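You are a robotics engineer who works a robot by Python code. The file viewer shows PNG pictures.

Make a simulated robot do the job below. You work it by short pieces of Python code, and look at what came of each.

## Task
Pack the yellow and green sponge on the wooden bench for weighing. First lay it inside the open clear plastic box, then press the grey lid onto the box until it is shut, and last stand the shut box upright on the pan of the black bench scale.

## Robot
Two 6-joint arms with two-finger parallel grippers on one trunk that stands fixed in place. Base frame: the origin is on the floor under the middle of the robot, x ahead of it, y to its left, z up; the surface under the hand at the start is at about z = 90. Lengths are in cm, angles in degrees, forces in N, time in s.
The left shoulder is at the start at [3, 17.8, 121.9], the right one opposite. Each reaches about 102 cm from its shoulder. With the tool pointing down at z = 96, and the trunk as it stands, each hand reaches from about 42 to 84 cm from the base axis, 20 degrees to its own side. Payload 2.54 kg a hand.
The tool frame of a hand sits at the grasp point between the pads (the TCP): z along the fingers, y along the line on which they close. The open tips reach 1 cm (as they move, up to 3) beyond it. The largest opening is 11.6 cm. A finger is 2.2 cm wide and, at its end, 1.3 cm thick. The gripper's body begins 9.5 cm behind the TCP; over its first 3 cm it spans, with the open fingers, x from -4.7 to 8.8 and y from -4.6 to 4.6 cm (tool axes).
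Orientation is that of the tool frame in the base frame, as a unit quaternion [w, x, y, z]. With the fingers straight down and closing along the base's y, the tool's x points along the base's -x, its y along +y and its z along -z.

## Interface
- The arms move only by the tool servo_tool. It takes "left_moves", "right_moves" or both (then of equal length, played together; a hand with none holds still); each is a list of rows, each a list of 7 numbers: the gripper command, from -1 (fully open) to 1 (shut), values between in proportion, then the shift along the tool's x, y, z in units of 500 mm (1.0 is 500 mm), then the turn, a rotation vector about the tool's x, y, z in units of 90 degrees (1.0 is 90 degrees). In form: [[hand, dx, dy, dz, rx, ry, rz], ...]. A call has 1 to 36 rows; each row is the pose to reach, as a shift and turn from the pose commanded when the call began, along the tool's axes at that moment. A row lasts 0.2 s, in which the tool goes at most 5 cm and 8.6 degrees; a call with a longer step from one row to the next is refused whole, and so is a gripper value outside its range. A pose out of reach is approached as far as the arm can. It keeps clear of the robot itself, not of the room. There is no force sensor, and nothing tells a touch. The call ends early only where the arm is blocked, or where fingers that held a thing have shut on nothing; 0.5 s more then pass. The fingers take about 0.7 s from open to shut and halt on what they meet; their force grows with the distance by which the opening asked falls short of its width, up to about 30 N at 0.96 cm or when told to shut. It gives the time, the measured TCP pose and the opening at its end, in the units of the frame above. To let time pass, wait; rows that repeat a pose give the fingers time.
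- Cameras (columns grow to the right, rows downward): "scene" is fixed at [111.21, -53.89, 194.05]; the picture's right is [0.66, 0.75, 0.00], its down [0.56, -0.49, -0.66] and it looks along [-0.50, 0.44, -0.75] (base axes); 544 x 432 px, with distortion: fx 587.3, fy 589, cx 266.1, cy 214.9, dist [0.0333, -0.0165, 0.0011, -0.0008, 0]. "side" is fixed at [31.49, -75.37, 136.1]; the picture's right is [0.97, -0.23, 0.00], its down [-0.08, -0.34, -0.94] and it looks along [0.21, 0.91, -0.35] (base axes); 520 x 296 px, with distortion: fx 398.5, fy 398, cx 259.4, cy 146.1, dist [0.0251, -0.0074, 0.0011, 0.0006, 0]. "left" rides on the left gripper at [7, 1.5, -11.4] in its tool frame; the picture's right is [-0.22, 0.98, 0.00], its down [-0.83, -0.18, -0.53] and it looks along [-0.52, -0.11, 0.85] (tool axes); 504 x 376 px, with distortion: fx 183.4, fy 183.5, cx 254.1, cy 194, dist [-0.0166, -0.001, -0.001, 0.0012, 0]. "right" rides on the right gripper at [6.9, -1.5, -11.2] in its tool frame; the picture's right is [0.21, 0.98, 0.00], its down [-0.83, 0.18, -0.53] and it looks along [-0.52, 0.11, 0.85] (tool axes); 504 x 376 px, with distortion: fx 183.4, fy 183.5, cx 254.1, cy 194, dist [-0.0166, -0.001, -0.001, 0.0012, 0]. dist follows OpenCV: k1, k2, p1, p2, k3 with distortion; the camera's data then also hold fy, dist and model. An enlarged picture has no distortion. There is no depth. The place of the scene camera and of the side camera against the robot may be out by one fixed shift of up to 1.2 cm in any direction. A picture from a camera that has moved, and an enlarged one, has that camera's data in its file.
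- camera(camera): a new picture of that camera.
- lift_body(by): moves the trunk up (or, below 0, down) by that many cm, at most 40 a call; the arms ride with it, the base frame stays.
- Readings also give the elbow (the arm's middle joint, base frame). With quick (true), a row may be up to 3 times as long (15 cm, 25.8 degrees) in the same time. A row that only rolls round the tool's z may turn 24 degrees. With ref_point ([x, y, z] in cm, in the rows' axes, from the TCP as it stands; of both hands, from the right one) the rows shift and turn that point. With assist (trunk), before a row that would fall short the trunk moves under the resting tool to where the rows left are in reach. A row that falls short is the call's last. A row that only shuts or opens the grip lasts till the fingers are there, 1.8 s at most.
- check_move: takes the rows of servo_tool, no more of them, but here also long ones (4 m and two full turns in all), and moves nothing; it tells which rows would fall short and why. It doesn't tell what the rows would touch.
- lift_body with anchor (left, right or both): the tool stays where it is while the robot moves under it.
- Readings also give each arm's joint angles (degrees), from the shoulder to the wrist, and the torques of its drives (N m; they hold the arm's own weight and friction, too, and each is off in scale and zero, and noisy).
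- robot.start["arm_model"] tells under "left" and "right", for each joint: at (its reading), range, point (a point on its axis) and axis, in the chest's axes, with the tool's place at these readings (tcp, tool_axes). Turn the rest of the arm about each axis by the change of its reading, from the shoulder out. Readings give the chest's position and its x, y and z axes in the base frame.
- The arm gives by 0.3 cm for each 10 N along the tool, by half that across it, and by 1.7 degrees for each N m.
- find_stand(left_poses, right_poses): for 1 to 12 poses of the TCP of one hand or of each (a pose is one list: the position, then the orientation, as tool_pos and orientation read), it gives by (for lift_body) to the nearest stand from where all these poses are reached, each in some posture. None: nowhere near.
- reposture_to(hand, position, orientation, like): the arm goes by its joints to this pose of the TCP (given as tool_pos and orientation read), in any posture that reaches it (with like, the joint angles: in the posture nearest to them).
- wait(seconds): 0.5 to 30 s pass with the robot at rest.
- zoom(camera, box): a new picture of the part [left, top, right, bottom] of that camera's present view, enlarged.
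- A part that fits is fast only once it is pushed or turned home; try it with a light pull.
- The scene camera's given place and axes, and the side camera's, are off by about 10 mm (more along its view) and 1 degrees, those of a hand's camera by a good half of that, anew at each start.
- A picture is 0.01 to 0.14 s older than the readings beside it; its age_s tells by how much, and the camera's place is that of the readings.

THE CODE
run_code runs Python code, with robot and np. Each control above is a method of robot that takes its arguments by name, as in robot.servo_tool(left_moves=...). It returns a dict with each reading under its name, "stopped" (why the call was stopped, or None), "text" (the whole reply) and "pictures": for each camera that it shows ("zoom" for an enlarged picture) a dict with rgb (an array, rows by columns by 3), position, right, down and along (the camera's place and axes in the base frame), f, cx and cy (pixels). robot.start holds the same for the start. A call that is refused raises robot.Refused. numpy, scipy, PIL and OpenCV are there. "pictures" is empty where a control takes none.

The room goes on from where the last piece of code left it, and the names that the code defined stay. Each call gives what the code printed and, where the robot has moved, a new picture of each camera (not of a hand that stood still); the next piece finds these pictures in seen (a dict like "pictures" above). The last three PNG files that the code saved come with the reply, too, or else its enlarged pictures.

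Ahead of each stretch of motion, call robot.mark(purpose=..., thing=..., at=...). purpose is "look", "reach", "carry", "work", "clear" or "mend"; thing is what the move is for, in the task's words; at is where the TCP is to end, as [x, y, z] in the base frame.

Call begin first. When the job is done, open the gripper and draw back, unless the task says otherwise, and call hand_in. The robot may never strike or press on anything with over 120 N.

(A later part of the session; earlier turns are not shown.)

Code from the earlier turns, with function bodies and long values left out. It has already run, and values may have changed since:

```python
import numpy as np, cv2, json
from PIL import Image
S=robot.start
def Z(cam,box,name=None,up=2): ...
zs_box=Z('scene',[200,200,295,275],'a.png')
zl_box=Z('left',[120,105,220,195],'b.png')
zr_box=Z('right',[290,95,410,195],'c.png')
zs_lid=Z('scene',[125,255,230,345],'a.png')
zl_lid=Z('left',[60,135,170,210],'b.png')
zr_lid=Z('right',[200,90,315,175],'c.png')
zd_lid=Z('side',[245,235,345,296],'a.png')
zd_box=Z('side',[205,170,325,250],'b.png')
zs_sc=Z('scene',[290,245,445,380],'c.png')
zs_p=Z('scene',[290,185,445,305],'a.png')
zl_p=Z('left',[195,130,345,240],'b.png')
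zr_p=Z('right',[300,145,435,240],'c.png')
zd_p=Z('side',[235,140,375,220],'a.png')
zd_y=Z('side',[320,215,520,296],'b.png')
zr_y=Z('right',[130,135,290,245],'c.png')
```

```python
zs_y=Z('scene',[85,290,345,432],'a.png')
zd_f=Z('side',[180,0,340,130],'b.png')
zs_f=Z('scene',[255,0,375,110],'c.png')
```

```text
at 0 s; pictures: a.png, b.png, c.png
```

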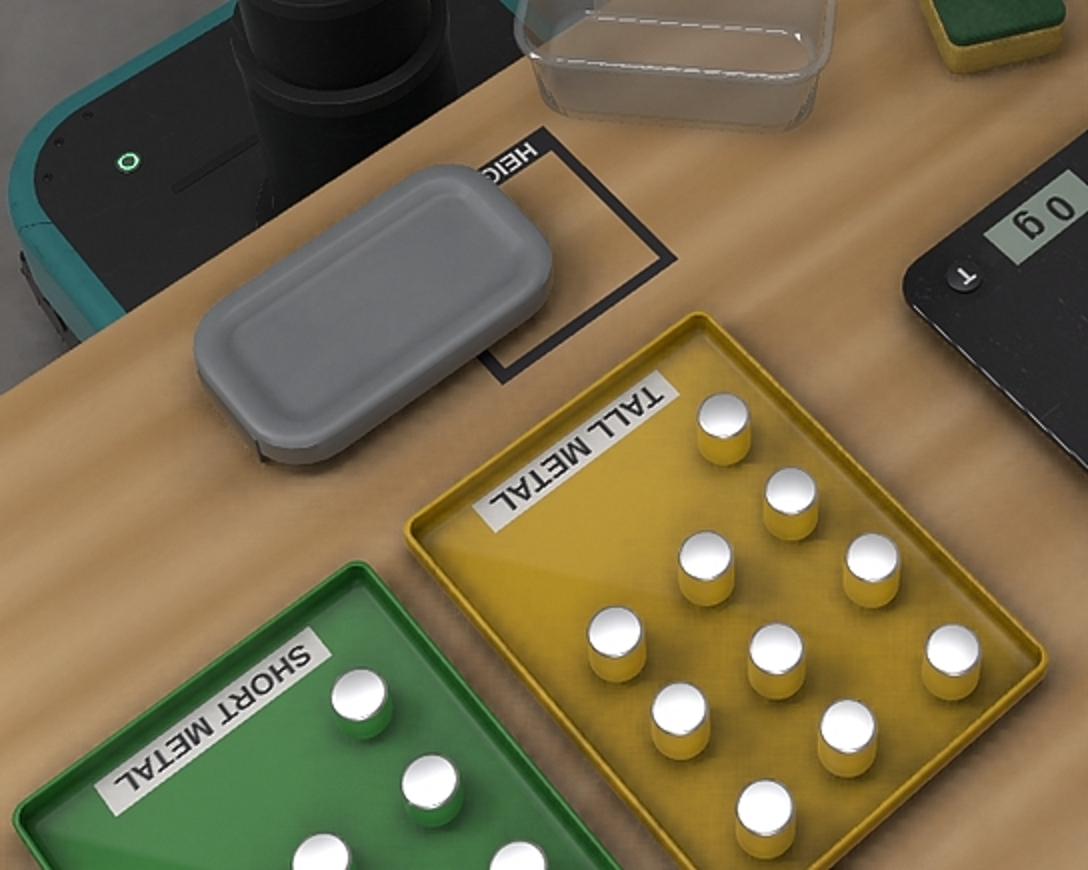

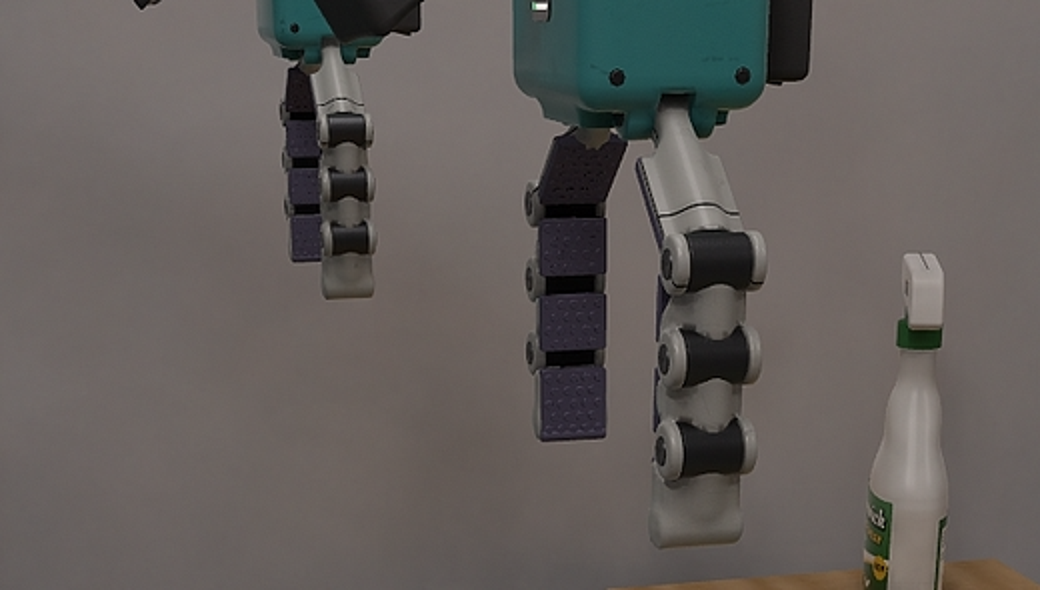

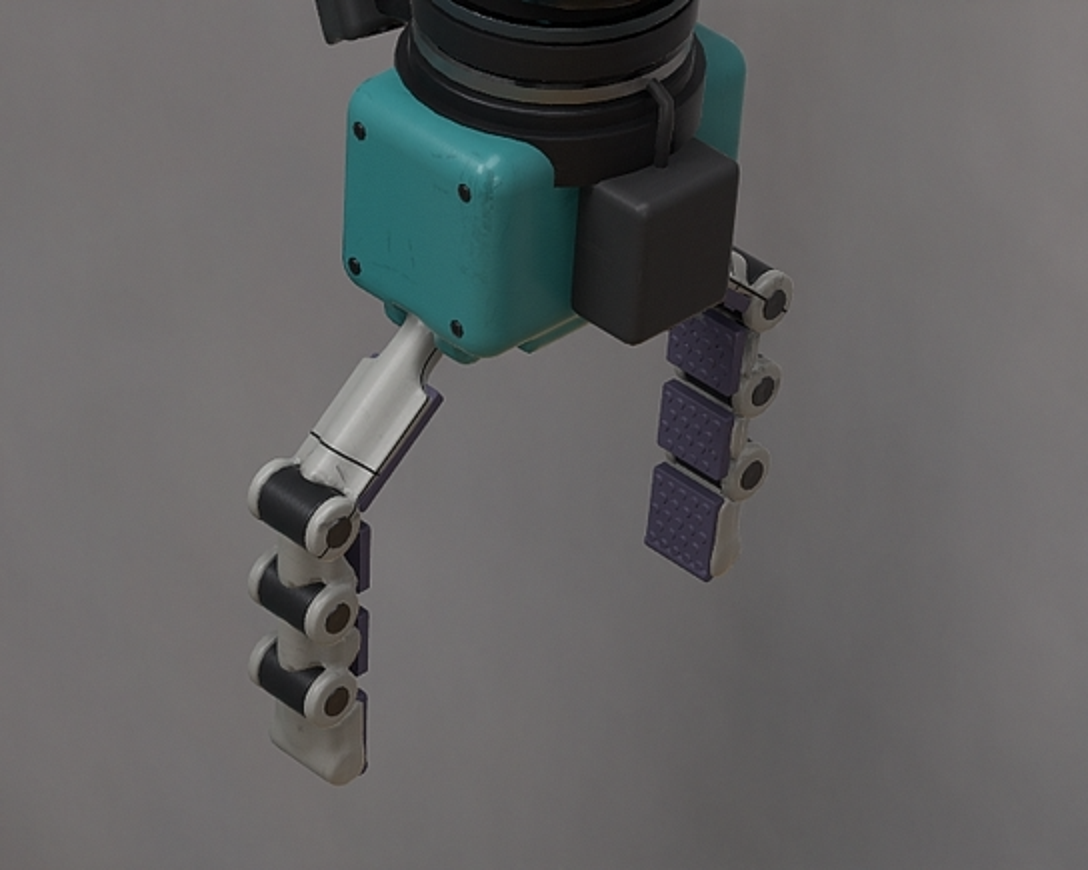

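```python
from scipy.spatial.transform import Rotation as Rot
from scipy.optimize import least_squares
def q2R(q): return Rot.from_quat([q[1],q[2],q[3],q[0]]).as_matrix()
def R2q(R):
    q=Rot.from_matrix(R).as_quat(); return [q[3],q[0],q[1],q[2]]
CAMS=['scene','side','left','right']
corr={c:np.zeros(6) for c in CAMS}
def campose(z,cam,cr=None):
    cr=corr[cam] if cr is None else cr
    R=np.stack([z['right'],z['down'],z['along']],1)
    u,_,vt=np.linalg.svd(R); R=u@vt
    p=np.array(z['position'])+R@cr[:3]
    return p,R@Rot.from_rotvec(np.radians(cr[3:])).as_matrix()
def proj(z,cam,P,cr=None,up=2):
    p,R=campose(z,cam,cr); q=(np.atleast_2d(P)-p)@R
    uv=np.stack([z['f']*q[:,0]/q[:,2]+z['cx'],z.get('fy',z['f'])*q[:,1]/q[:,2]+z['cy']],1)
    return (uv+0.5)*up-0.5
def ray(z,cam,uv,up=2,cr=None):
    p,R=campose(z,cam,cr); u=(uv[0]+0.5)/up-0.5; v=(uv[1]+0.5)/up-0.5
    d=R@np.array([(u-z['cx'])/z['f'],(v-z['cy'])/z.get('fy',z['f']),1]); return p,d/np.linalg.norm(d)
def onz(z,cam,uv,h,up=2):
    p,d=ray(z,cam,uv,up); return p+d*(h-p[2])/d[2]
def tri(obs):
    A=np.zeros((3,3));b=np.zeros(3)
    for z,cam,uv in obs:
        p,d=ray(z,cam,uv); M=np.eye(3)-np.outer(d,d); A+=M;b+=M@p
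    return np.linalg.solve(A,b)
s,d,l,r='scene','side','left','right'
OBS={
'A':[(zs_lid,s,(908,50)),(zl_lid,l,(792,144)),(zr_lid,r,(945,289)),(zd_lid,d,(122,155))],
'B':[(zs_y,s,(677,258)),(zl_lid,l,(969,474)),(zr_lid,r,(812,657)),(zd_lid,d,(647,78))],
'C':[(zs_lid,s,(815,651)),(zl_lid,l,(660,537)),(zr_lid,r,(461,581)),(zd_lid,d,(859,421))],
'P1':[(zs_p,s,(580,331)),(zl_p,l,(586,346)),(zr_p,r,(642,463)),(zd_p,d,(395,252))],
'P2':[(zs_p,s,(824,133)),(zl_p,l,(899,277)),(zr_p,r,(921,510)),(zd_p,d,(293,129))],
'P3':[(zs_p,s,(1008,258)),(zl_p,l,(906,432)),(zr_p,r,(807,641)),(zd_p,d,(466,110))],
'P4':[(zs_p,s,(764,466)),(zl_p,l,(614,492)),(zr_p,r,(546,601)),(zd_p,d,(584,229))],
'D1':[(zs_p,s,(211,722)),(zl_p,l,(134,526)),(zd_p,d,(711,458))],
'D2':[(zs_p,s,(354,614)),(zl_p,l,(268,502)),(zd_p,d,(640,372))],
'D3':[(zs_p,s,(411,663)),(zl_p,l,(283,546)),(zd_p,d,(708,365))],
'D4':[(zs_p,s,(269,774)),(zl_p,l,(151,569)),(zd_p,d,(783,449))],
'L1':[(zs_y,s,(658,370)),(zr_y,r,(885,288)),(zd_y,d,(107,357))],
'L2':[(zs_y,s,(680,393)),(zr_y,r,(876,321)),(zd_y,d,(144,352))],
'L3':[(zs_y,s,(495,532)),(zr_y,r,(632,272)),(zd_y,d,(299,555))],
'M1':[(zs_y,s,(723,415)),(zr_y,r,(857,413)),(zd_y,d,(237,279))],
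'M2':[(zs_y,s,(953,649)),(zr_y,r,(783,655)),(zd_y,d,(608,224))],
'M3':[(zs_y,s,(765,807)),(zr_y,r,(576,619)),(zd_y,d,(811,393))],
'M4':[(zs_y,s,(614,631)),(zr_y,r,(608,460)),(zd_y,d,(538,437))],
}
# finger pad tip corners: hand, sx, sy, obs
def tool(rd,h): return np.array(rd[h+'_tool_pos']),q2R(rd[h+'_orientation'])
FOBS=[(tool(S,l),1,1,(zs_f,s,(644,543))),(tool(S,l),-1,1,(zs_f,s,(707,581))),
(tool(S,r),1,1,(zd_f,d,(541,440))),(tool(S,r),-1,1,(zd_f,d,(606,438))),(tool(S,l),1,1,(zd_f,d,(291,262))),
(tool(S,r),1,1,(zr_p,r,(153,313))),(tool(S,r),-1,1,(zr_p,r,(83,464))),(tool(S,r),1,-1,(zr_y,r,(336,156))),(tool(S,r),-1,-1,(zr_y,r,(334,312))),
(tool(S,l),1,1,(zl_p,l,(911,142))),(tool(S,l),-1,1,(zl_p,l,(909,323)))]
FLAT=['A','B','C','P1','P2','P3','P4']
def BA(useF=True):
    names=list(OBS)
    x0=np.concatenate([np.zeros(24),[90,1.05,5.79,1.0]]+[tri(OBS[n]) for n in names])
    def res(x):
        cr={c:x[6*i:6*i+6] for i,c in enumerate(CAMS)}; out=[]
        for j,n in enumerate(names):
            P=x[28+3*j:31+3*j]
            for z,cam,uv in OBS[n]:
                dist=np.linalg.norm(P-z['position'])
                out+=list((proj(z,cam,P,cr[cam])[0]-uv)/(2*z['f'])*dist/(0.04 if cam in(s,d) else 0.06))
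            if n in FLAT: out.append((P[2]-x[24]-(0.04 if n[0]=='P' else 0))/0.03)
        if useF:
          for (tp,tR),sx,sy,(z,cam,uv) in FOBS:
            P=tp+tR@np.array([sx*x[25],sy*x[26],x[27]]); dist=np.linalg.norm(P-z['position'])
            out+=list((proj(z,cam,P,cr[cam])[0]-uv)/(2*z['f'])*dist/0.1)
        out+=[(x[25]-1.05)/0.07,(x[26]-5.79)/0.07,(x[27]-1)/0.3]
        for c in CAMS:
            sg=np.array([.8,.8,1.2,.7,.7,.7]) if c in (s,d) else np.array([.35,.35,.5,.4,.4,.4])
            out+=list(cr[c]/sg)
        return np.array(out)
    o=least_squares(res,x0); x=o.x
    cov=np.linalg.inv(o.jac.T@o.jac); sd=np.sqrt(np.diag(cov))
    print('cost',o.cost,len(o.fun),'max',np.abs(o.fun).max())
    for i,c in enumerate(CAMS): print(c,x[6*i:6*i+6].round(2),sd[6*i:6*i+6].round(2))
    print('table',x[24:28].round(2),sd[24:28].round(2))
    pts={n:x[28+3*j:31+3*j] for j,n in enumerate(names)}
    for j,n in enumerate(names): print(n,pts[n].round(2),sd[28+3*j:31+3*j].round(2))
    return {c:x[6*i:6*i+6] for i,c in enumerate(CAMS)},x[24],pts,o
_=BA(False)
cr,TZ,pts,o=BA(True)
print(o.fun.round(1))
corr.update(cr)
```

```text
cost 19.699609790882818 156 max 1.8304228437839736
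scene [-0.3   0.36  0.73 -0.37 -0.25 -0.1 ] [0.47 0.49 0.78 0.2  0.21 0.18]
side [-0.84  1.21 -0.16 -0.03  0.18  0.54] [0.35 0.36 0.54 0.08 0.21 0.19]
left [ 0.07  0.16  0.56  0.03  0.24 -0.21] [0.31 0.29 0.33 0.26 0.21 0.19]
right [ 0.1   0.2  -0.91 -0.08 -0.34 -0.58] [0.27 0.27 0.32 0.22 0.17 0.19]
table [88.66  1.05  5.79  1.  ] [0.46 0.07 0.07 0.3 ]
A [ 44.52 -11.62  88.66] [0.3  0.26 0.46]
B [ 55.56 -11.64  88.67] [0.31 0.26 0.46]
C [ 55.62 -22.7   88.65] [0.31 0.28 0.46]
P1 [61.6  20.92 88.7 ] [0.36 0.37 0.46]
P2 [61.13 33.77 88.71] [0.38 0.45 0.46]
P3 [68.8  34.06 88.69] [0.41 0.46 0.46]
P4 [69.25 21.2  88.71] [0.39 0.38 0.46]
D1 [65.41  0.13 90.4 ] [0.35 0.29 0.45]
D2 [65.45  6.22 90.39] [0.36 0.3  0.45]
D3 [67.87  6.22 90.38] [0.37 0.31 0.45]
D4 [67.85  0.13 90.4 ] [0.36 0.29 0.45]
L1 [ 60.16 -16.68  89.05] [0.33 0.27 0.46]
L2 [ 61.75 -16.61  88.93] [0.33 0.27 0.46]
L3 [ 61.8  -27.79  88.98] [0.33 0.29 0.46]
M1 [ 65.17 -16.74  91.54] [0.34 0.27 0.44]
M2 [ 80.6  -16.69  91.48] [0.41 0.29 0.44]
M3 [ 80.49 -27.49  91.53] [0.41 0.32 0.44]
M4 [ 70.27 -27.35  91.57] [0.36 0.3  0.44]
cost 24.951524557668993 178 max 2.157635378637876
scene [-0.29 -0.09  2.24 -0.32 -0.34 -0.15] [0.37 0.39 0.31 0.18 0.18 0.11]
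side [-0.78  0.48  0.83 -0.06  0.11  0.51] [0.16 0.22 0.23 0.06 0.11 0.15]
left [-0.31  0.34  0.46 -0.13  0.21 -0.29] [0.11 0.14 0.19 0.16 0.16 0.11]
right [ 0.38  0.57 -1.08 -0.01 -0.33 -0.66] [0.06 0.13 0.2  0.17 0.12 0.12]
table [89.74  1.1   5.8   1.34] [0.25 0.03 0.05 0.21]
A [ 44.52 -11.56  89.74] [0.09 0.07 0.25]
B [ 55.38 -11.57  89.75] [0.1  0.07 0.25]
C [ 55.45 -22.44  89.74] [0.11 0.08 0.25]
P1 [61.25 20.42 89.78] [0.1  0.12 0.25]
P2 [60.77 33.03 89.79] [0.11 0.15 0.25]
P3 [68.3  33.33 89.77] [0.13 0.16 0.25]
P4 [68.77 20.7  89.79] [0.12 0.12 0.25]
D1 [65.03  0.   91.45] [0.1  0.08 0.25]
D2 [65.06  5.98 91.44] [0.1  0.09 0.25]
D3 [67.44  5.98 91.43] [0.11 0.09 0.25]
D4 [67.43  0.   91.46] [0.11 0.09 0.25]
L1 [ 59.9  -16.52  90.13] [0.11 0.08 0.25]
L2 [ 61.46 -16.44  90.01] [0.11 0.08 0.25]
L3 [ 61.53 -27.43  90.06] [0.12 0.1  0.25]
M1 [ 64.83 -16.57  92.58] [0.11 0.08 0.24]
M2 [ 79.99 -16.5   92.51] [0.14 0.1  0.25]
M3 [ 79.9  -27.12  92.57] [0.15 0.11 0.25]
M4 [ 69.85 -26.99  92.61] [0.13 0.1  0.25]
[ 0.3 -0.6 -0.4 -0.2  0.2 -0.3  0.8  0.3 -0.1  0.4  0.5  0.   0.3 -0.3
 -0.2 -0.7 -0.   0.2 -0.7 -0.7  0.4  0.2  0.1  0.5  0.3  0.3 -0.2 -0.3
  0.2  0.  -0.1  1.   0.   0.7  0.4  0.1 -0.1 -0.1  0.6  0.1 -0.5 -0.1
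 -0.2  0.1  0.2  0.  -0.4 -0.3  0.2 -0.2  0.4 -0.3 -0.2 -0.4  0.2  0.3
 -0.1 -0.4  0.1 -0.6  0.3 -0.3  0.2 -0.3  0.1  0.3 -0.1  0.1 -0.2  0.3
 -0.2 -0.3  0.6 -0.4  0.4  0.6  0.3 -0.8 -0.2 -0.5 -0.2 -0.4  0.1  0.5
 -0.4  0.4 -0.3 -0.3  1.4 -0.4  1.4 -1.8 -0.5 -0.1  0.2  0.4 -0.8  0.4
 -0.3  0.1  0.2 -0.2 -0.5 -0.  -0.2  0.2 -1.   0.1 -0.3  0.9  0.5 -0.1
  0.   0.2  0.3 -0.   0.1 -0.1 -0.3  0.3  0.3  0.2  0.3  0.5 -0.1 -0.9
 -0.1 -0.3  0.   0.  -0.  -0.4  0.1 -0.   0.1 -0.2 -0.6  0.1  0.2  0.3
  0.4 -0.   0.2  0.1  0.3  0.1 -0.2 -0.1 -0.  -0.1 -0.   0.7  0.2  1.1
 -0.4 -0.1  1.9 -0.5 -0.5 -0.2 -1.   0.6  0.7 -0.1  0.2  0.7 -0.9  1.
  0.9 -0.3  0.5 -0.7  1.1  1.6 -2.2 -0.  -0.8 -1.7]
at 0 s; pictures: none, as the robot has not moved
```

```python
def rr_sd(P,cx,cy,th,a,b,rad):
    c,s_=np.cos(np.radians(th)),np.sin(np.radians(th))
    u=(P[:,0]-cx)*c+(P[:,1]-cy)*s_; v=-(P[:,0]-cx)*s_+(P[:,1]-cy)*c
    q=np.stack([np.abs(u)-a+rad,np.abs(v)-b+rad],1)
    return np.linalg.norm(np.maximum(q,0),axis=1)+np.minimum(q.max(1),0)-rad
def rr_pts(cx,cy,th,a,b,rad,z,n=12):
    out=[]
    for k,(sx,sy) in enumerate([(1,1),(-1,1),(-1,-1),(1,-1)]):
        for t in np.linspace(0,90,n)+90*k:
            out.append([sx*(a-rad)+rad*np.cos(np.radians(t)),sy*(b-rad)+rad*np.sin(np.radians(t))])
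    out=np.array(out);c,s_=np.cos(np.radians(th)),np.sin(np.radians(th))
    return np.stack([cx+out[:,0]*c-out[:,1]*s_,cy+out[:,0]*s_+out[:,1]*c,np.full(len(out),z)],1)
def fit_rr(obs,x0):
    def res(x):
        return np.concatenate([rr_sd(np.array([onz(z,c,uv,x[6]) for uv in uvs]),*x[:6]) for z,c,uvs in obs])
    o=least_squares(res,x0,loss='soft_l1',f_scale=0.1); print(o.x.round(2),'rms',np.sqrt((o.fun**2).mean()).round(3)); return o.x
def over(z,cam,curves,name,up=2):
    im=cv2.resize(np.ascontiguousarray(z['rgb']),None,fx=up,fy=up,interpolation=cv2.INTER_CUBIC)
    cols=[(255,0,0),(0,255,0),(0,200,255),(255,255,0),(255,0,255)]
    for i,P in enumerate(curves):
        uv=proj(z,cam,P,up=up)
        cv2.polylines(im,[np.round(uv*16).astype(np.int32)],True,cols[i%5],1,cv2.LINE_AA,4)
    Image.fromarray(im).save(name)
box_obs=[(zs_box,s,[(93,440),(110,340),(131,243),(170,190),(220,165),(280,156),(450,168),(620,181),(850,199),(910,212),(955,245),(977,300),(972,400),(960,500),(925,550),(880,574),(820,583),(600,567),(400,551),(220,535),(150,514),(110,480)]),
(zl_box,l,[(160,330),(180,265),(205,190),(235,153),(280,142),(806,490),(795,535),(760,595),(725,645),(680,662),(620,648),(500,590),(300,490),(180,410)]),
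(zr_box,r,[(490,68),(535,88),(560,135),(600,280),(650,475),(640,525),(600,562),(520,600),(430,633),(385,625),(355,590),(300,455),(240,305)]),
(zd_box,d,[(180,325),(200,290),(320,210),(440,132),(500,120),(560,128),(660,158),(700,195),(680,232),(580,315),(470,405),(400,421),(320,407),(230,375)])]
BOX=fit_rr(box_obs,[48,-3,55,8.5,5,2.5,96])
sp_obs=[(zs_p,s,[(72,200),(85,180),(160,162),(235,147),(260,157),(305,255),(349,350),(338,364),(260,382),(180,398),(155,385),(115,295)]),
(zl_p,l,[(258,108),(275,96),(350,112),(420,128),(434,145),(410,245),(384,345),(368,360),(300,347),(232,332),(220,315),(238,215)]),
(zr_p,r,[(668,135),(720,182),(768,232),(760,250),(660,325),(550,403),(532,408),(485,368),(440,322),(550,225)])]
SP=fit_rr(sp_obs,[54,9,-20,4.5,3,0.8,92.7])
lid_obs=[(zs_lid,s,[(98,570),(110,510),(150,458),(300,355),(450,255),(600,162),(680,139),(750,150),(830,215),(900,295),(928,355),(330,797),(260,780),(180,705),(110,615)]),
(zl_lid,l,[(86,340),(105,400),(160,470),(220,535),(280,572),(340,582),(450,562),(600,532),(690,510),(722,470),(710,420),(670,350),(630,280),(570,230)]),
(zr_lid,r,[(88,370),(100,440),(150,484),(250,511),(400,545),(560,579),(620,582),(680,550),(715,480),(740,390),(753,320),(735,255),(95,280),(108,175)]),
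(zd_lid,d,[(205,245),(240,205),(300,180),(420,160),(540,145),(620,155),(690,185),(730,235),(830,400),(920,550)])]
LID=fit_rr(lid_obs,[49,-25,90,9,5,2.5,91.5])
sc_obs=[(zs_sc,s,[(112,345),(125,312),(270,198),(420,87),(455,78),(490,88),(700,260),(940,460),(956,495),(940,532),(800,660),(650,788),(610,799),(570,788),(350,590),(130,382)])]
Psc=np.array([onz(zs_sc,s,uv,91.42) for uv in sc_obs[0][2]])
o=least_squares(lambda x:rr_sd(Psc,*x),[75,3,0,11,8,2]); SC=np.append(o.x,91.42); print(SC.round(2))
over(zs_box,s,[rr_pts(*BOX),rr_pts(*BOX[:3],BOX[3]-1.1,BOX[4]-1.1,BOX[5]-.8,TZ)],'a.png')
over(zd_box,d,[rr_pts(*BOX),rr_pts(*BOX[:3],BOX[3]-1.1,BOX[4]-1.1,BOX[5]-.8,TZ),rr_pts(*SP),rr_pts(*SP[:6],TZ)],'b.png')
over(zs_lid,s,[rr_pts(*LID),rr_pts(*LID[:6],TZ)],'c.png')
print('edge',onz(zs_box,s,(0,580),TZ),onz(zs_box,s,(895,0),TZ))
```

```text
[46.59 -4.04 43.84  8.14  4.61  2.78 95.45] rms 0.094
[ 53.15  11.43 -25.07   4.71   3.2    0.73  92.59] rms 0.051
[ 48.98 -24.97  90.13   8.47   4.88   3.03  92.19] rms 0.062
[7.484e+01 2.920e+00 7.000e-02 1.097e+01 8.420e+00 2.180e+00 9.142e+01]
edge [ 40.20877876 -12.44943131  89.74310936] [40.18312663 10.62322979 89.74310936]
at 0 s; pictures: a.png, b.png, c.png
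```

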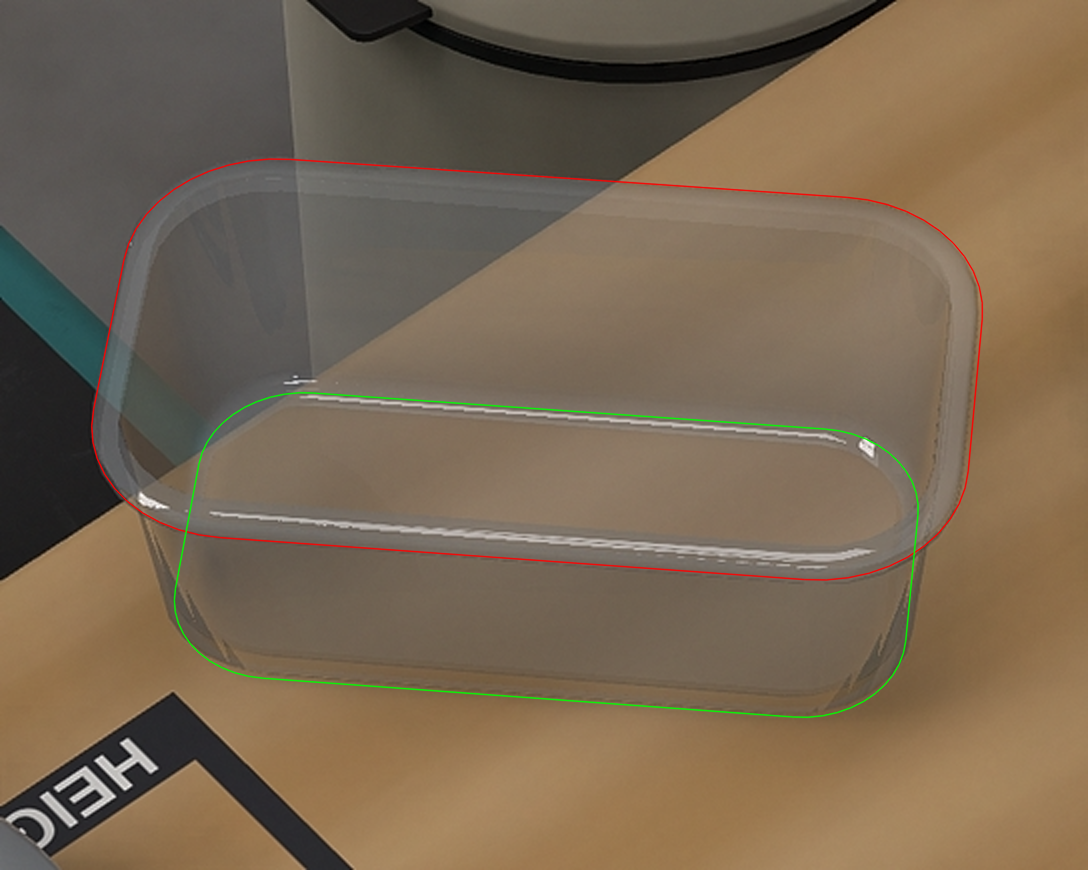

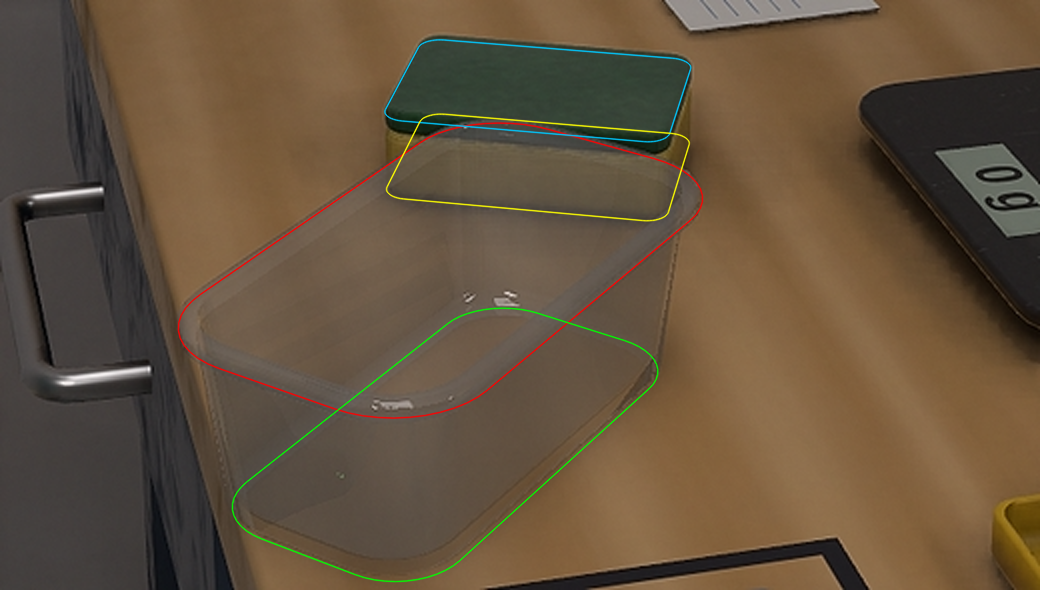

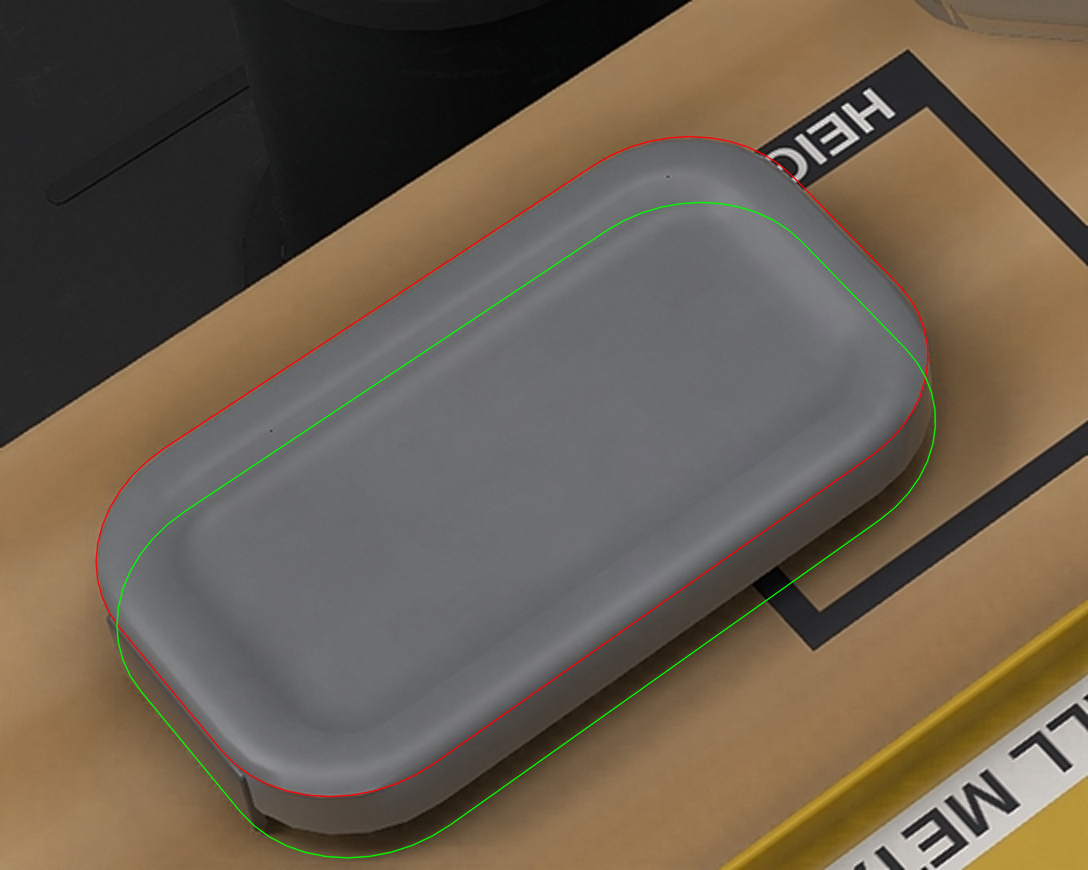

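```python
tp,tR=tool(S,l)
def onplane(z,cam,uv,p0,n,up=2):
    p,dd=ray(z,cam,uv,up); return p+dd*np.dot(p0-p,n)/np.dot(dd,n)
for nm,uv,xo in [('k1+',(752,473),-1.3),('k2+',(763,390),-1.3),('k3+',(774,305),-1.3),('k1-',(337,701),-1.3),('k2-',(338,618),-1.3),('k3-',(339,533),-1.3),('k1+out',(771,460),-1.15),('k1-out',(306,705),-1.1),('piv',(425,325),0),('tipout-',(337,786),-1.0),('tipout+',(738,562),-1.0)]:
    P=onplane(zs_f,s,uv,tp+tR@np.array([xo,0,0]),tR[:,0]); print(nm,((P-tp)@tR).round(2))
# inner rim of box
inn=np.array([onz(zs_box,s,uv,95.5) for uv in [(120,420),(135,320),(152,250),(948,300),(942,400),(935,480)]])
print(rr_sd(inn,*BOX[:6]).round(2))
inn=np.array([onz(zr_box,r,uv,95.5) for uv in [(585,300),(520,580),(360,125),(312,420)]])
print(rr_sd(inn,*BOX[:6]).round(2))
inn=np.array([onz(zr_box,r,uv,TZ+.3) for uv in [(470,260),(440,500)]])
print(rr_sd(inn,*BOX[:6]).round(2))
def Rdown(yaw):  # yaw of tool y in the base
    a=np.radians(yaw); y=np.array([np.cos(a),np.sin(a),0]); z=np.array([0,0,-1.]); return np.stack([np.cross(y,z),y,z],1)
# tool pose also from camera data
for h,mp in ((l,[7,1.5,-11.4]),(r,[6.9,-1.5,-11.2])):
    tp,tR=tool(S,h); print(h,tp,S['pictures'][h]['position']-tR@np.array(mp), np.array(S['chest position'])+np.array(S['chest axes']).T@np.array(S['arm_model'][h]['tcp']))
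CMD={l:[np.array(S['left_tool_pos']),Rdown(90),-1.0],r:[np.array(S['right_tool_pos']),Rdown(90),-1.0]}
def g_of(w): return float(np.clip(1-2*w/11.6,-1,1))
def rows_for(h,poses):
    p0,R0,_=CMD[h]; out=[]
    for p,R,g in poses:
        out.append([float(g)]+list(R0.T@(np.array(p)-p0)/50)+list(np.degrees(Rot.from_matrix(R0.T@R).as_rotvec())/90))
    return [[float(v) for v in row] for row in out]
for y1,y2 in((155,223.8),(-25,43.8)):
    print(robot.check_move(left_moves=rows_for(l,[([53.15,11.43,101],Rdown(y1),-1),([53.15,11.43,93],Rdown(y1),-1),([53.15,11.43,102],Rdown(y1),-1),([46.6,-4,102],Rdown(y2),-1),([46.6,-4,93],Rdown(y2),-1)]))['text'])
for y1,y2,y3 in((180,133.8,90),(0,-46.2,0)):
    print(robot.check_move(right_moves=rows_for(r,[([49,-25,101],Rdown(y1),-1),([49,-25,92],Rdown(y1),-1),([49,-25,102],Rdown(y1),-1),([46.6,-4,102],Rdown(y2),-1),([46.6,-4,95],Rdown(y2),-1),([76,3,100],Rdown(y3),-1),([76,3,96],Rdown(y3),-1)]))['text'])
```

```text
k1+ [-1.3   6.9  -1.48]
k2+ [-1.3   6.97 -3.83]
k3+ [-1.3   7.03 -6.17]
k1- [-1.3  -7.11 -1.45]
k2- [-1.3  -7.16 -3.83]
k3- [-1.3  -7.22 -6.2 ]
k1+out [-1.15  7.74 -1.41]
k1-out [-1.1  -7.92 -1.62]
piv [-0.   -3.49 -9.41]
tipout- [-1.   -6.73  1.42]
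tipout+ [-1.    7.08  1.4 ]
[-0.53 -0.46 -0.5  -0.63 -0.59 -0.56]
[-0.58 -0.71 -0.09 -0.85]
[-1.46 -1.38]
left [ 42.74  16.4  123.11] [ 42.812986    16.70400299 123.24      ] [ 42.606802  16.411186 123.318662]
right [ 46.12 -23.96 122.71] [ 45.85758622 -24.11       122.64622241] [ 45.827616 -24.119352 122.764096]
every row is in reach
every row is in reach
every row is in reach
every row is in reach
at 0 s; pictures: scene, side
```

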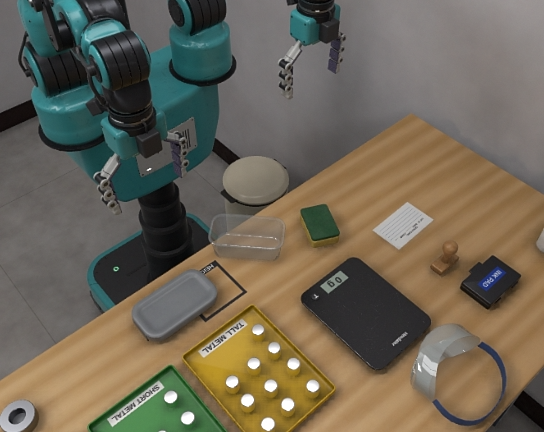

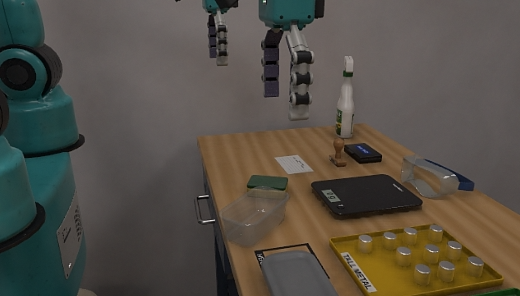

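```python
from scipy.spatial.transform import Slerp
LOG=[]
def path(h,wps,vmax=4.0,wmax=8.0,blend=3.0,nmin=3):
    """wps: list of (pos,R,g); smooth polyline with rounded corners and eased ends"""
    P=[CMD[h][0]]+[np.array(w[0],float) for w in wps]; Rs=[CMD[h][1]]+[w[1] for w in wps]; G=[CMD[h][2]]+[w[2] for w in wps]
    dur=[max(np.linalg.norm(P[i+1]-P[i])/vmax,np.degrees(Rot.from_matrix(Rs[i].T@Rs[i+1]).magnitude())/wmax,1e-3) for i in range(len(wps))]
    T=np.concatenate([[0],np.cumsum(dur)]); sl=Slerp(T,Rot.from_matrix(Rs)); P=np.array(P)
    n=max(nmin,int(np.ceil(T[-1]+2)))
    v=np.minimum(1,np.minimum(np.arange(1,n+1),np.arange(n,0,-1))/3.0); t=np.cumsum(v)/v.sum()*T[-1]
    out=[]
    for ti in t:
        ti=min(ti,T[-1]); hw=min(blend/vmax,ti,T[-1]-ti); ts=np.clip(ti+np.linspace(-hw,hw,15),0,T[-1])
        p=np.array([np.interp(ts,T,P[:,k]).mean() for k in range(3)])
        out.append((p,sl(ts).mean().as_matrix(),np.interp(ti,T,G)))
    return out
def show(res,hs):
    print('t',res['time_s'],'stopped',res['stopped'])
    for h in hs:
        tp,tR=tool(res,h)
        print(h,'pos',tp,'cmd',CMD[h][0].round(2),'rot err',np.degrees(Rot.from_matrix(tR@CMD[h][1].T).as_rotvec()).round(2),'w',res[h+'_grip_width'],'\n  q',res[h+'_joint angles'],'\n  tau',res[h+'_joint torques'],'chest',res['chest position'])
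def go(**kw):
    n=max(len(v) for v in kw.values())
    kw={h:list(v)+[v[-1]]*(n-len(v)) for h,v in kw.items()}
    res=robot.servo_tool(**{h+'_moves':rows_for(h,v) for h,v in kw.items()})
    for h,v in kw.items():
        CMD[h]=[np.array(v[-1][0],float),v[-1][1],float(v[-1][2])]
        LOG.append((h,CMD[h][0].copy(),CMD[h][1].copy(),{k:x for k,x in res.items() if k!='pictures'}))
    show(res,kw)
    if res['stopped']: print(res['text'])
    return res
robot.mark(purpose='reach',thing='yellow and green sponge',at=[53.15,11.43,93.0])
r1=go(left=path(l,[([53.15,11.43,97.5],Rdown(-25.07),-1)],wmax=8.4))
z1l=Z('left',[100,60,420,300],'a.png')
z1s=Z('scene',[265,150,385,260],'b.png')
z1d=Z('side',[205,120,335,210],'c.png')
```

```text
t 4.4 stopped None
left pos [53.1  11.44 97.63] cmd [53.15 11.43 97.5 ] rot err [0.04 0.16 0.16] w 11.58 
  q [-7.3, 38.7, 0.0, 146.2, -0.1, 90.0, -107.7] 
  tau [0.26, -20.53, 0.23, -8.0, 0.05, 0.04, -0.05] chest [0.35, -0.12, 121.74]
at 4 s; pictures: scene, left, side, a.png, b.png, c.png
```

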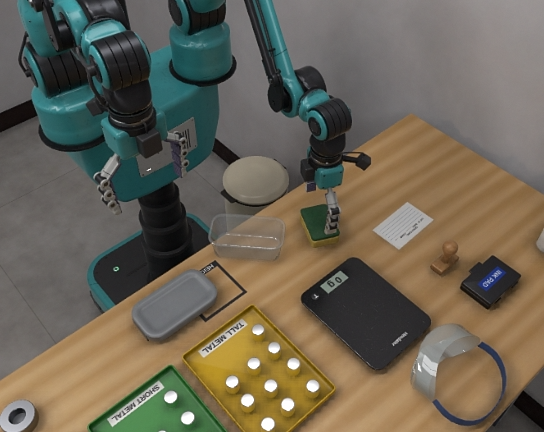

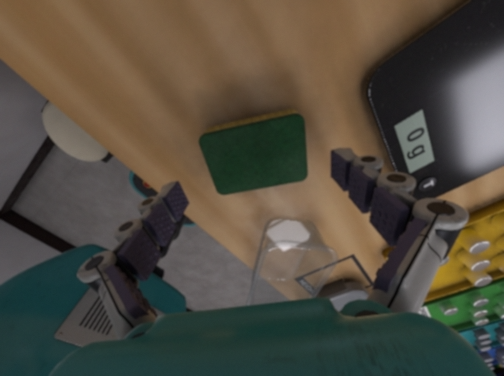

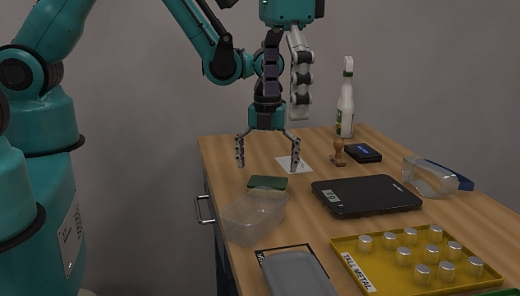

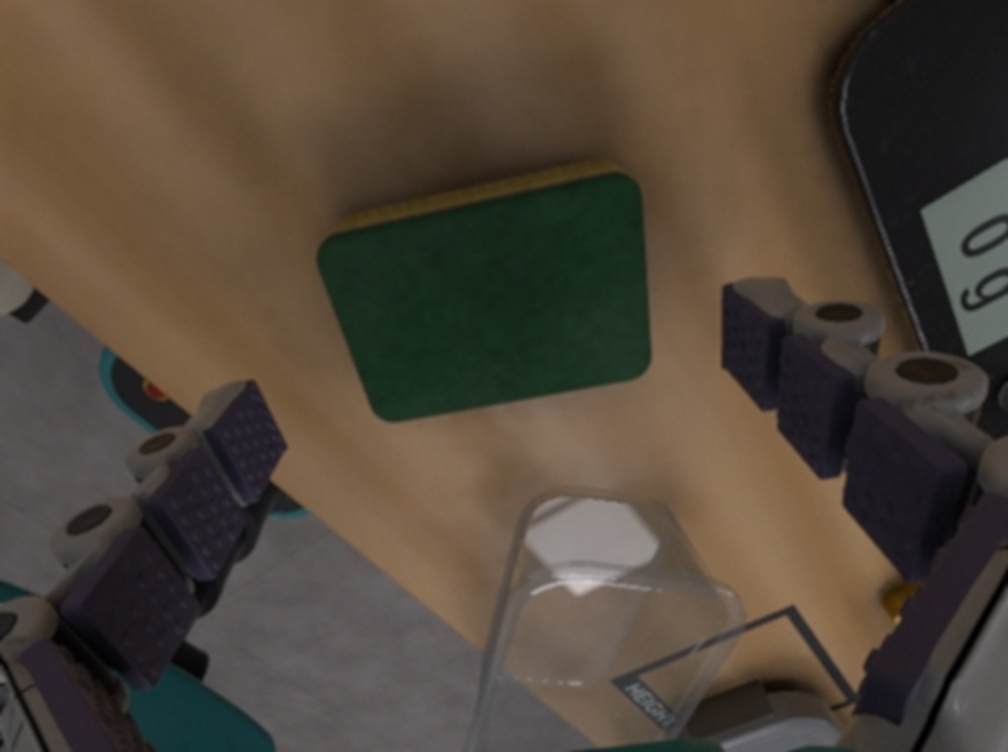

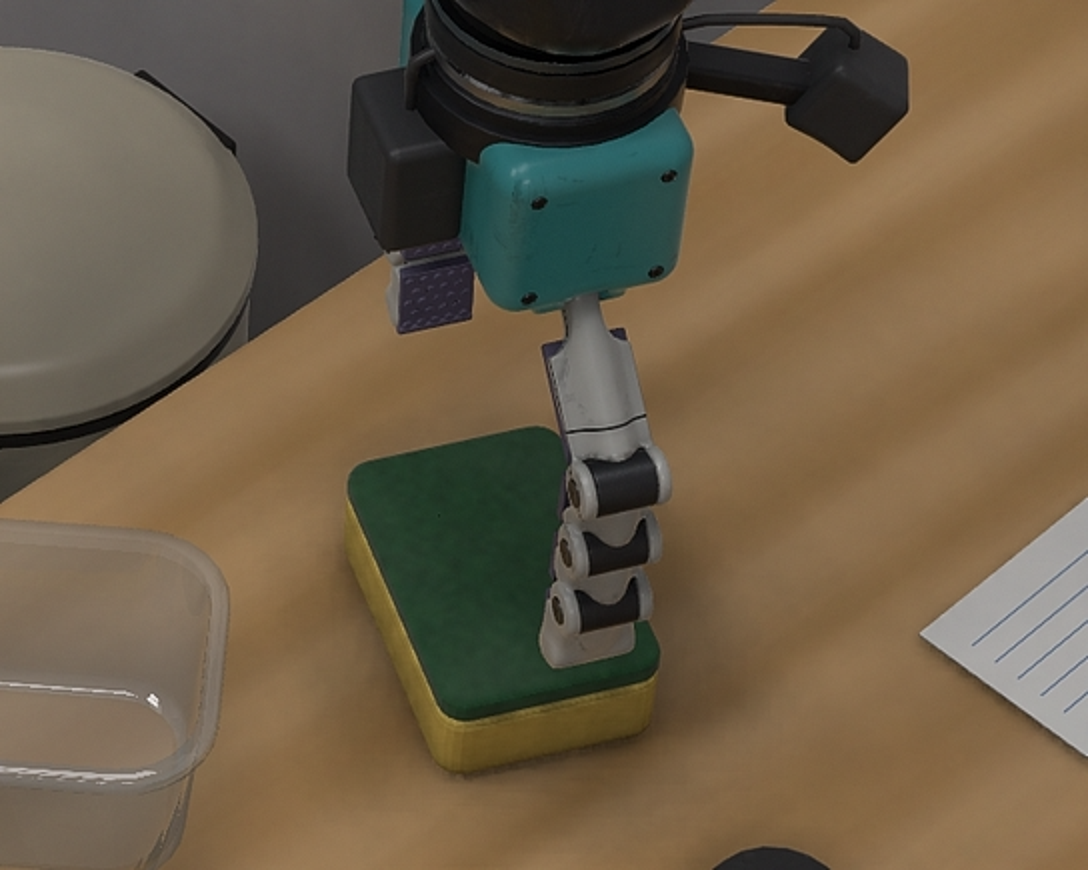

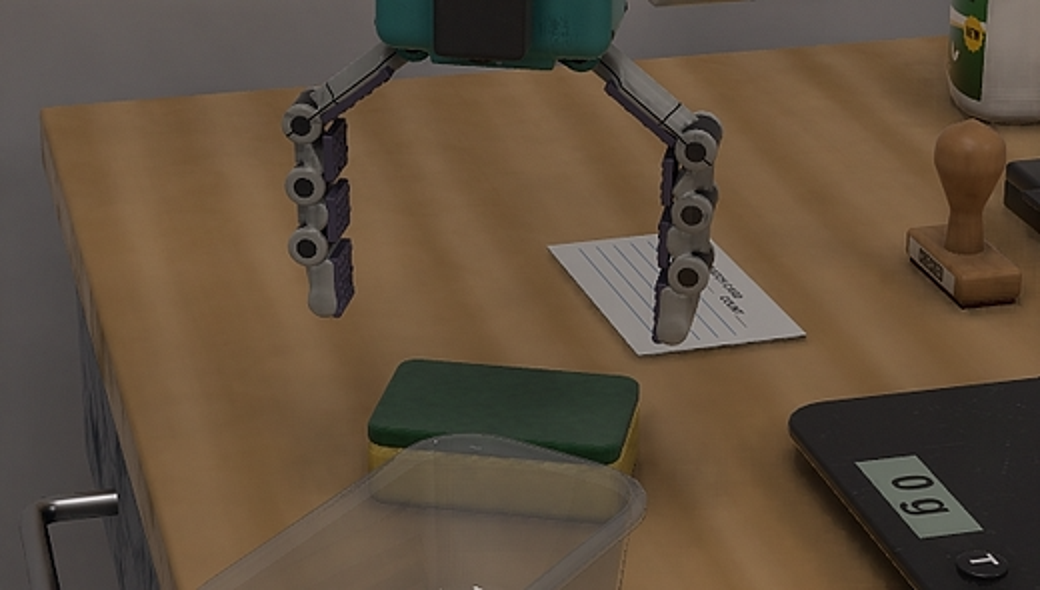

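```python
def intool(h,P): return (np.array(P)-CMD[h][0])@CMD[h][1]
for nm,a,b in [('k1+',(559,607),(688,277)),('k2+',(565,552),(692,215)),('k3+',(574,495),(695,152)),('tip--',(399,334),(339,317)),('tip+-',(472,320),(353,296))]:
    P=tri([(z1s,s,a),(z1d,d,b)]); print(nm,P.round(2),intool(l,P).round(2))
tp,tR=CMD[l][:2]
for nm,uv in [('k1+',(688,277)),('k1-',(305,248)),('k3+',(695,152)),('k3-',(301,125))]:
    print(nm,intool(l,onplane(z1d,d,uv,tp+tR@np.array([-1.35,0,0]),tR[:,0])).round(2))
uvs=[(318,258),(330,236),(470,205),(610,173),(638,188),(645,270),(651,355),(635,377),(520,400),(395,421),(373,408),(345,335)]
Pp=np.array([onz(z1l,l,uv,SP[6]) for uv in uvs])
o=least_squares(lambda x:rr_sd(Pp,*x),SP[:6]); print(o.x.round(2),SP.round(2))
print(z1l['position']-CMD[l][1]@np.array([7,1.5,-11.4]))
for n,uv in [('A',(611,680)),('B',(792,605)),('D2',(921,210)),('D1',(971,355))]:
    print(n,onz(z1l,l,uv,pts[n][2]).round(2),pts[n].round(2))
```

```text
k1+ [58.84  7.38 98.96] [-1.25  6.87 -1.46]
k2+ [ 58.91   7.28 101.36] [-1.32  6.98 -3.86]
k3+ [ 58.99   7.27 103.7 ] [-1.3   7.05 -6.2 ]
tip-- [47.19 12.85 96.3 ] [-1.24 -6.    1.2 ]
tip+- [48.11 14.84 96.23] [ 0.95 -6.01  1.27]
k1+ [-1.35  6.91 -1.47]
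k1- [-1.35 -7.21 -1.53]
k3+ [-1.35  7.04 -6.23]
k3- [-1.35 -7.22 -6.32]
[ 53.08  11.85 -24.94   4.68   3.23   0.84] [ 53.15  11.43 -25.07   4.71   3.2    0.73  92.59]
[53.11523735 11.59505232 97.76      ]
A [ 44.6  -10.94  89.74] [ 44.52 -11.56  89.74]
B [ 55.24 -10.86  89.75] [ 55.38 -11.57  89.75]
D2 [64.94  6.4  91.44] [65.06  5.98 91.44]
D1 [65.01  0.41 91.45] [65.03  0.   91.45]
at 4 s; pictures: none, as the robot has not moved
```

```python
Rg=Rdown(-25.07); pg=np.array([53.15,11.43,93.0])+Rg[:,1]*0.12
robot.mark(purpose='reach',thing='yellow and green sponge',at=[float(v) for v in pg])
ps=path(l,[(pg,Rg,g_of(11.0))],vmax=2.5)
ps+=[(pg,Rg,g_of(8.9))]
r2=go(left=ps)
z2l=Z('left',[100,60,420,300],'a.png')
z2s=Z('scene',[265,160,385,270],'b.png')
z2d=Z('side',[215,140,325,210],'c.png')
```

```text
t 6.3 stopped None
left pos [53.1  11.46 93.23] cmd [53.26 11.38 93.  ] rot err [0.   0.   0.07] w 9.0 
  q [-7.1, 45.0, 0.0, 152.1, 0.1, 89.8, -107.8] 
  tau [0.07, -19.92, 0.1, -6.5, -0.13, 0.22, 0.0] chest [0.33, -0.13, 121.74]
at 6 s; pictures: scene, left, side, a.png, b.png, c.png
```

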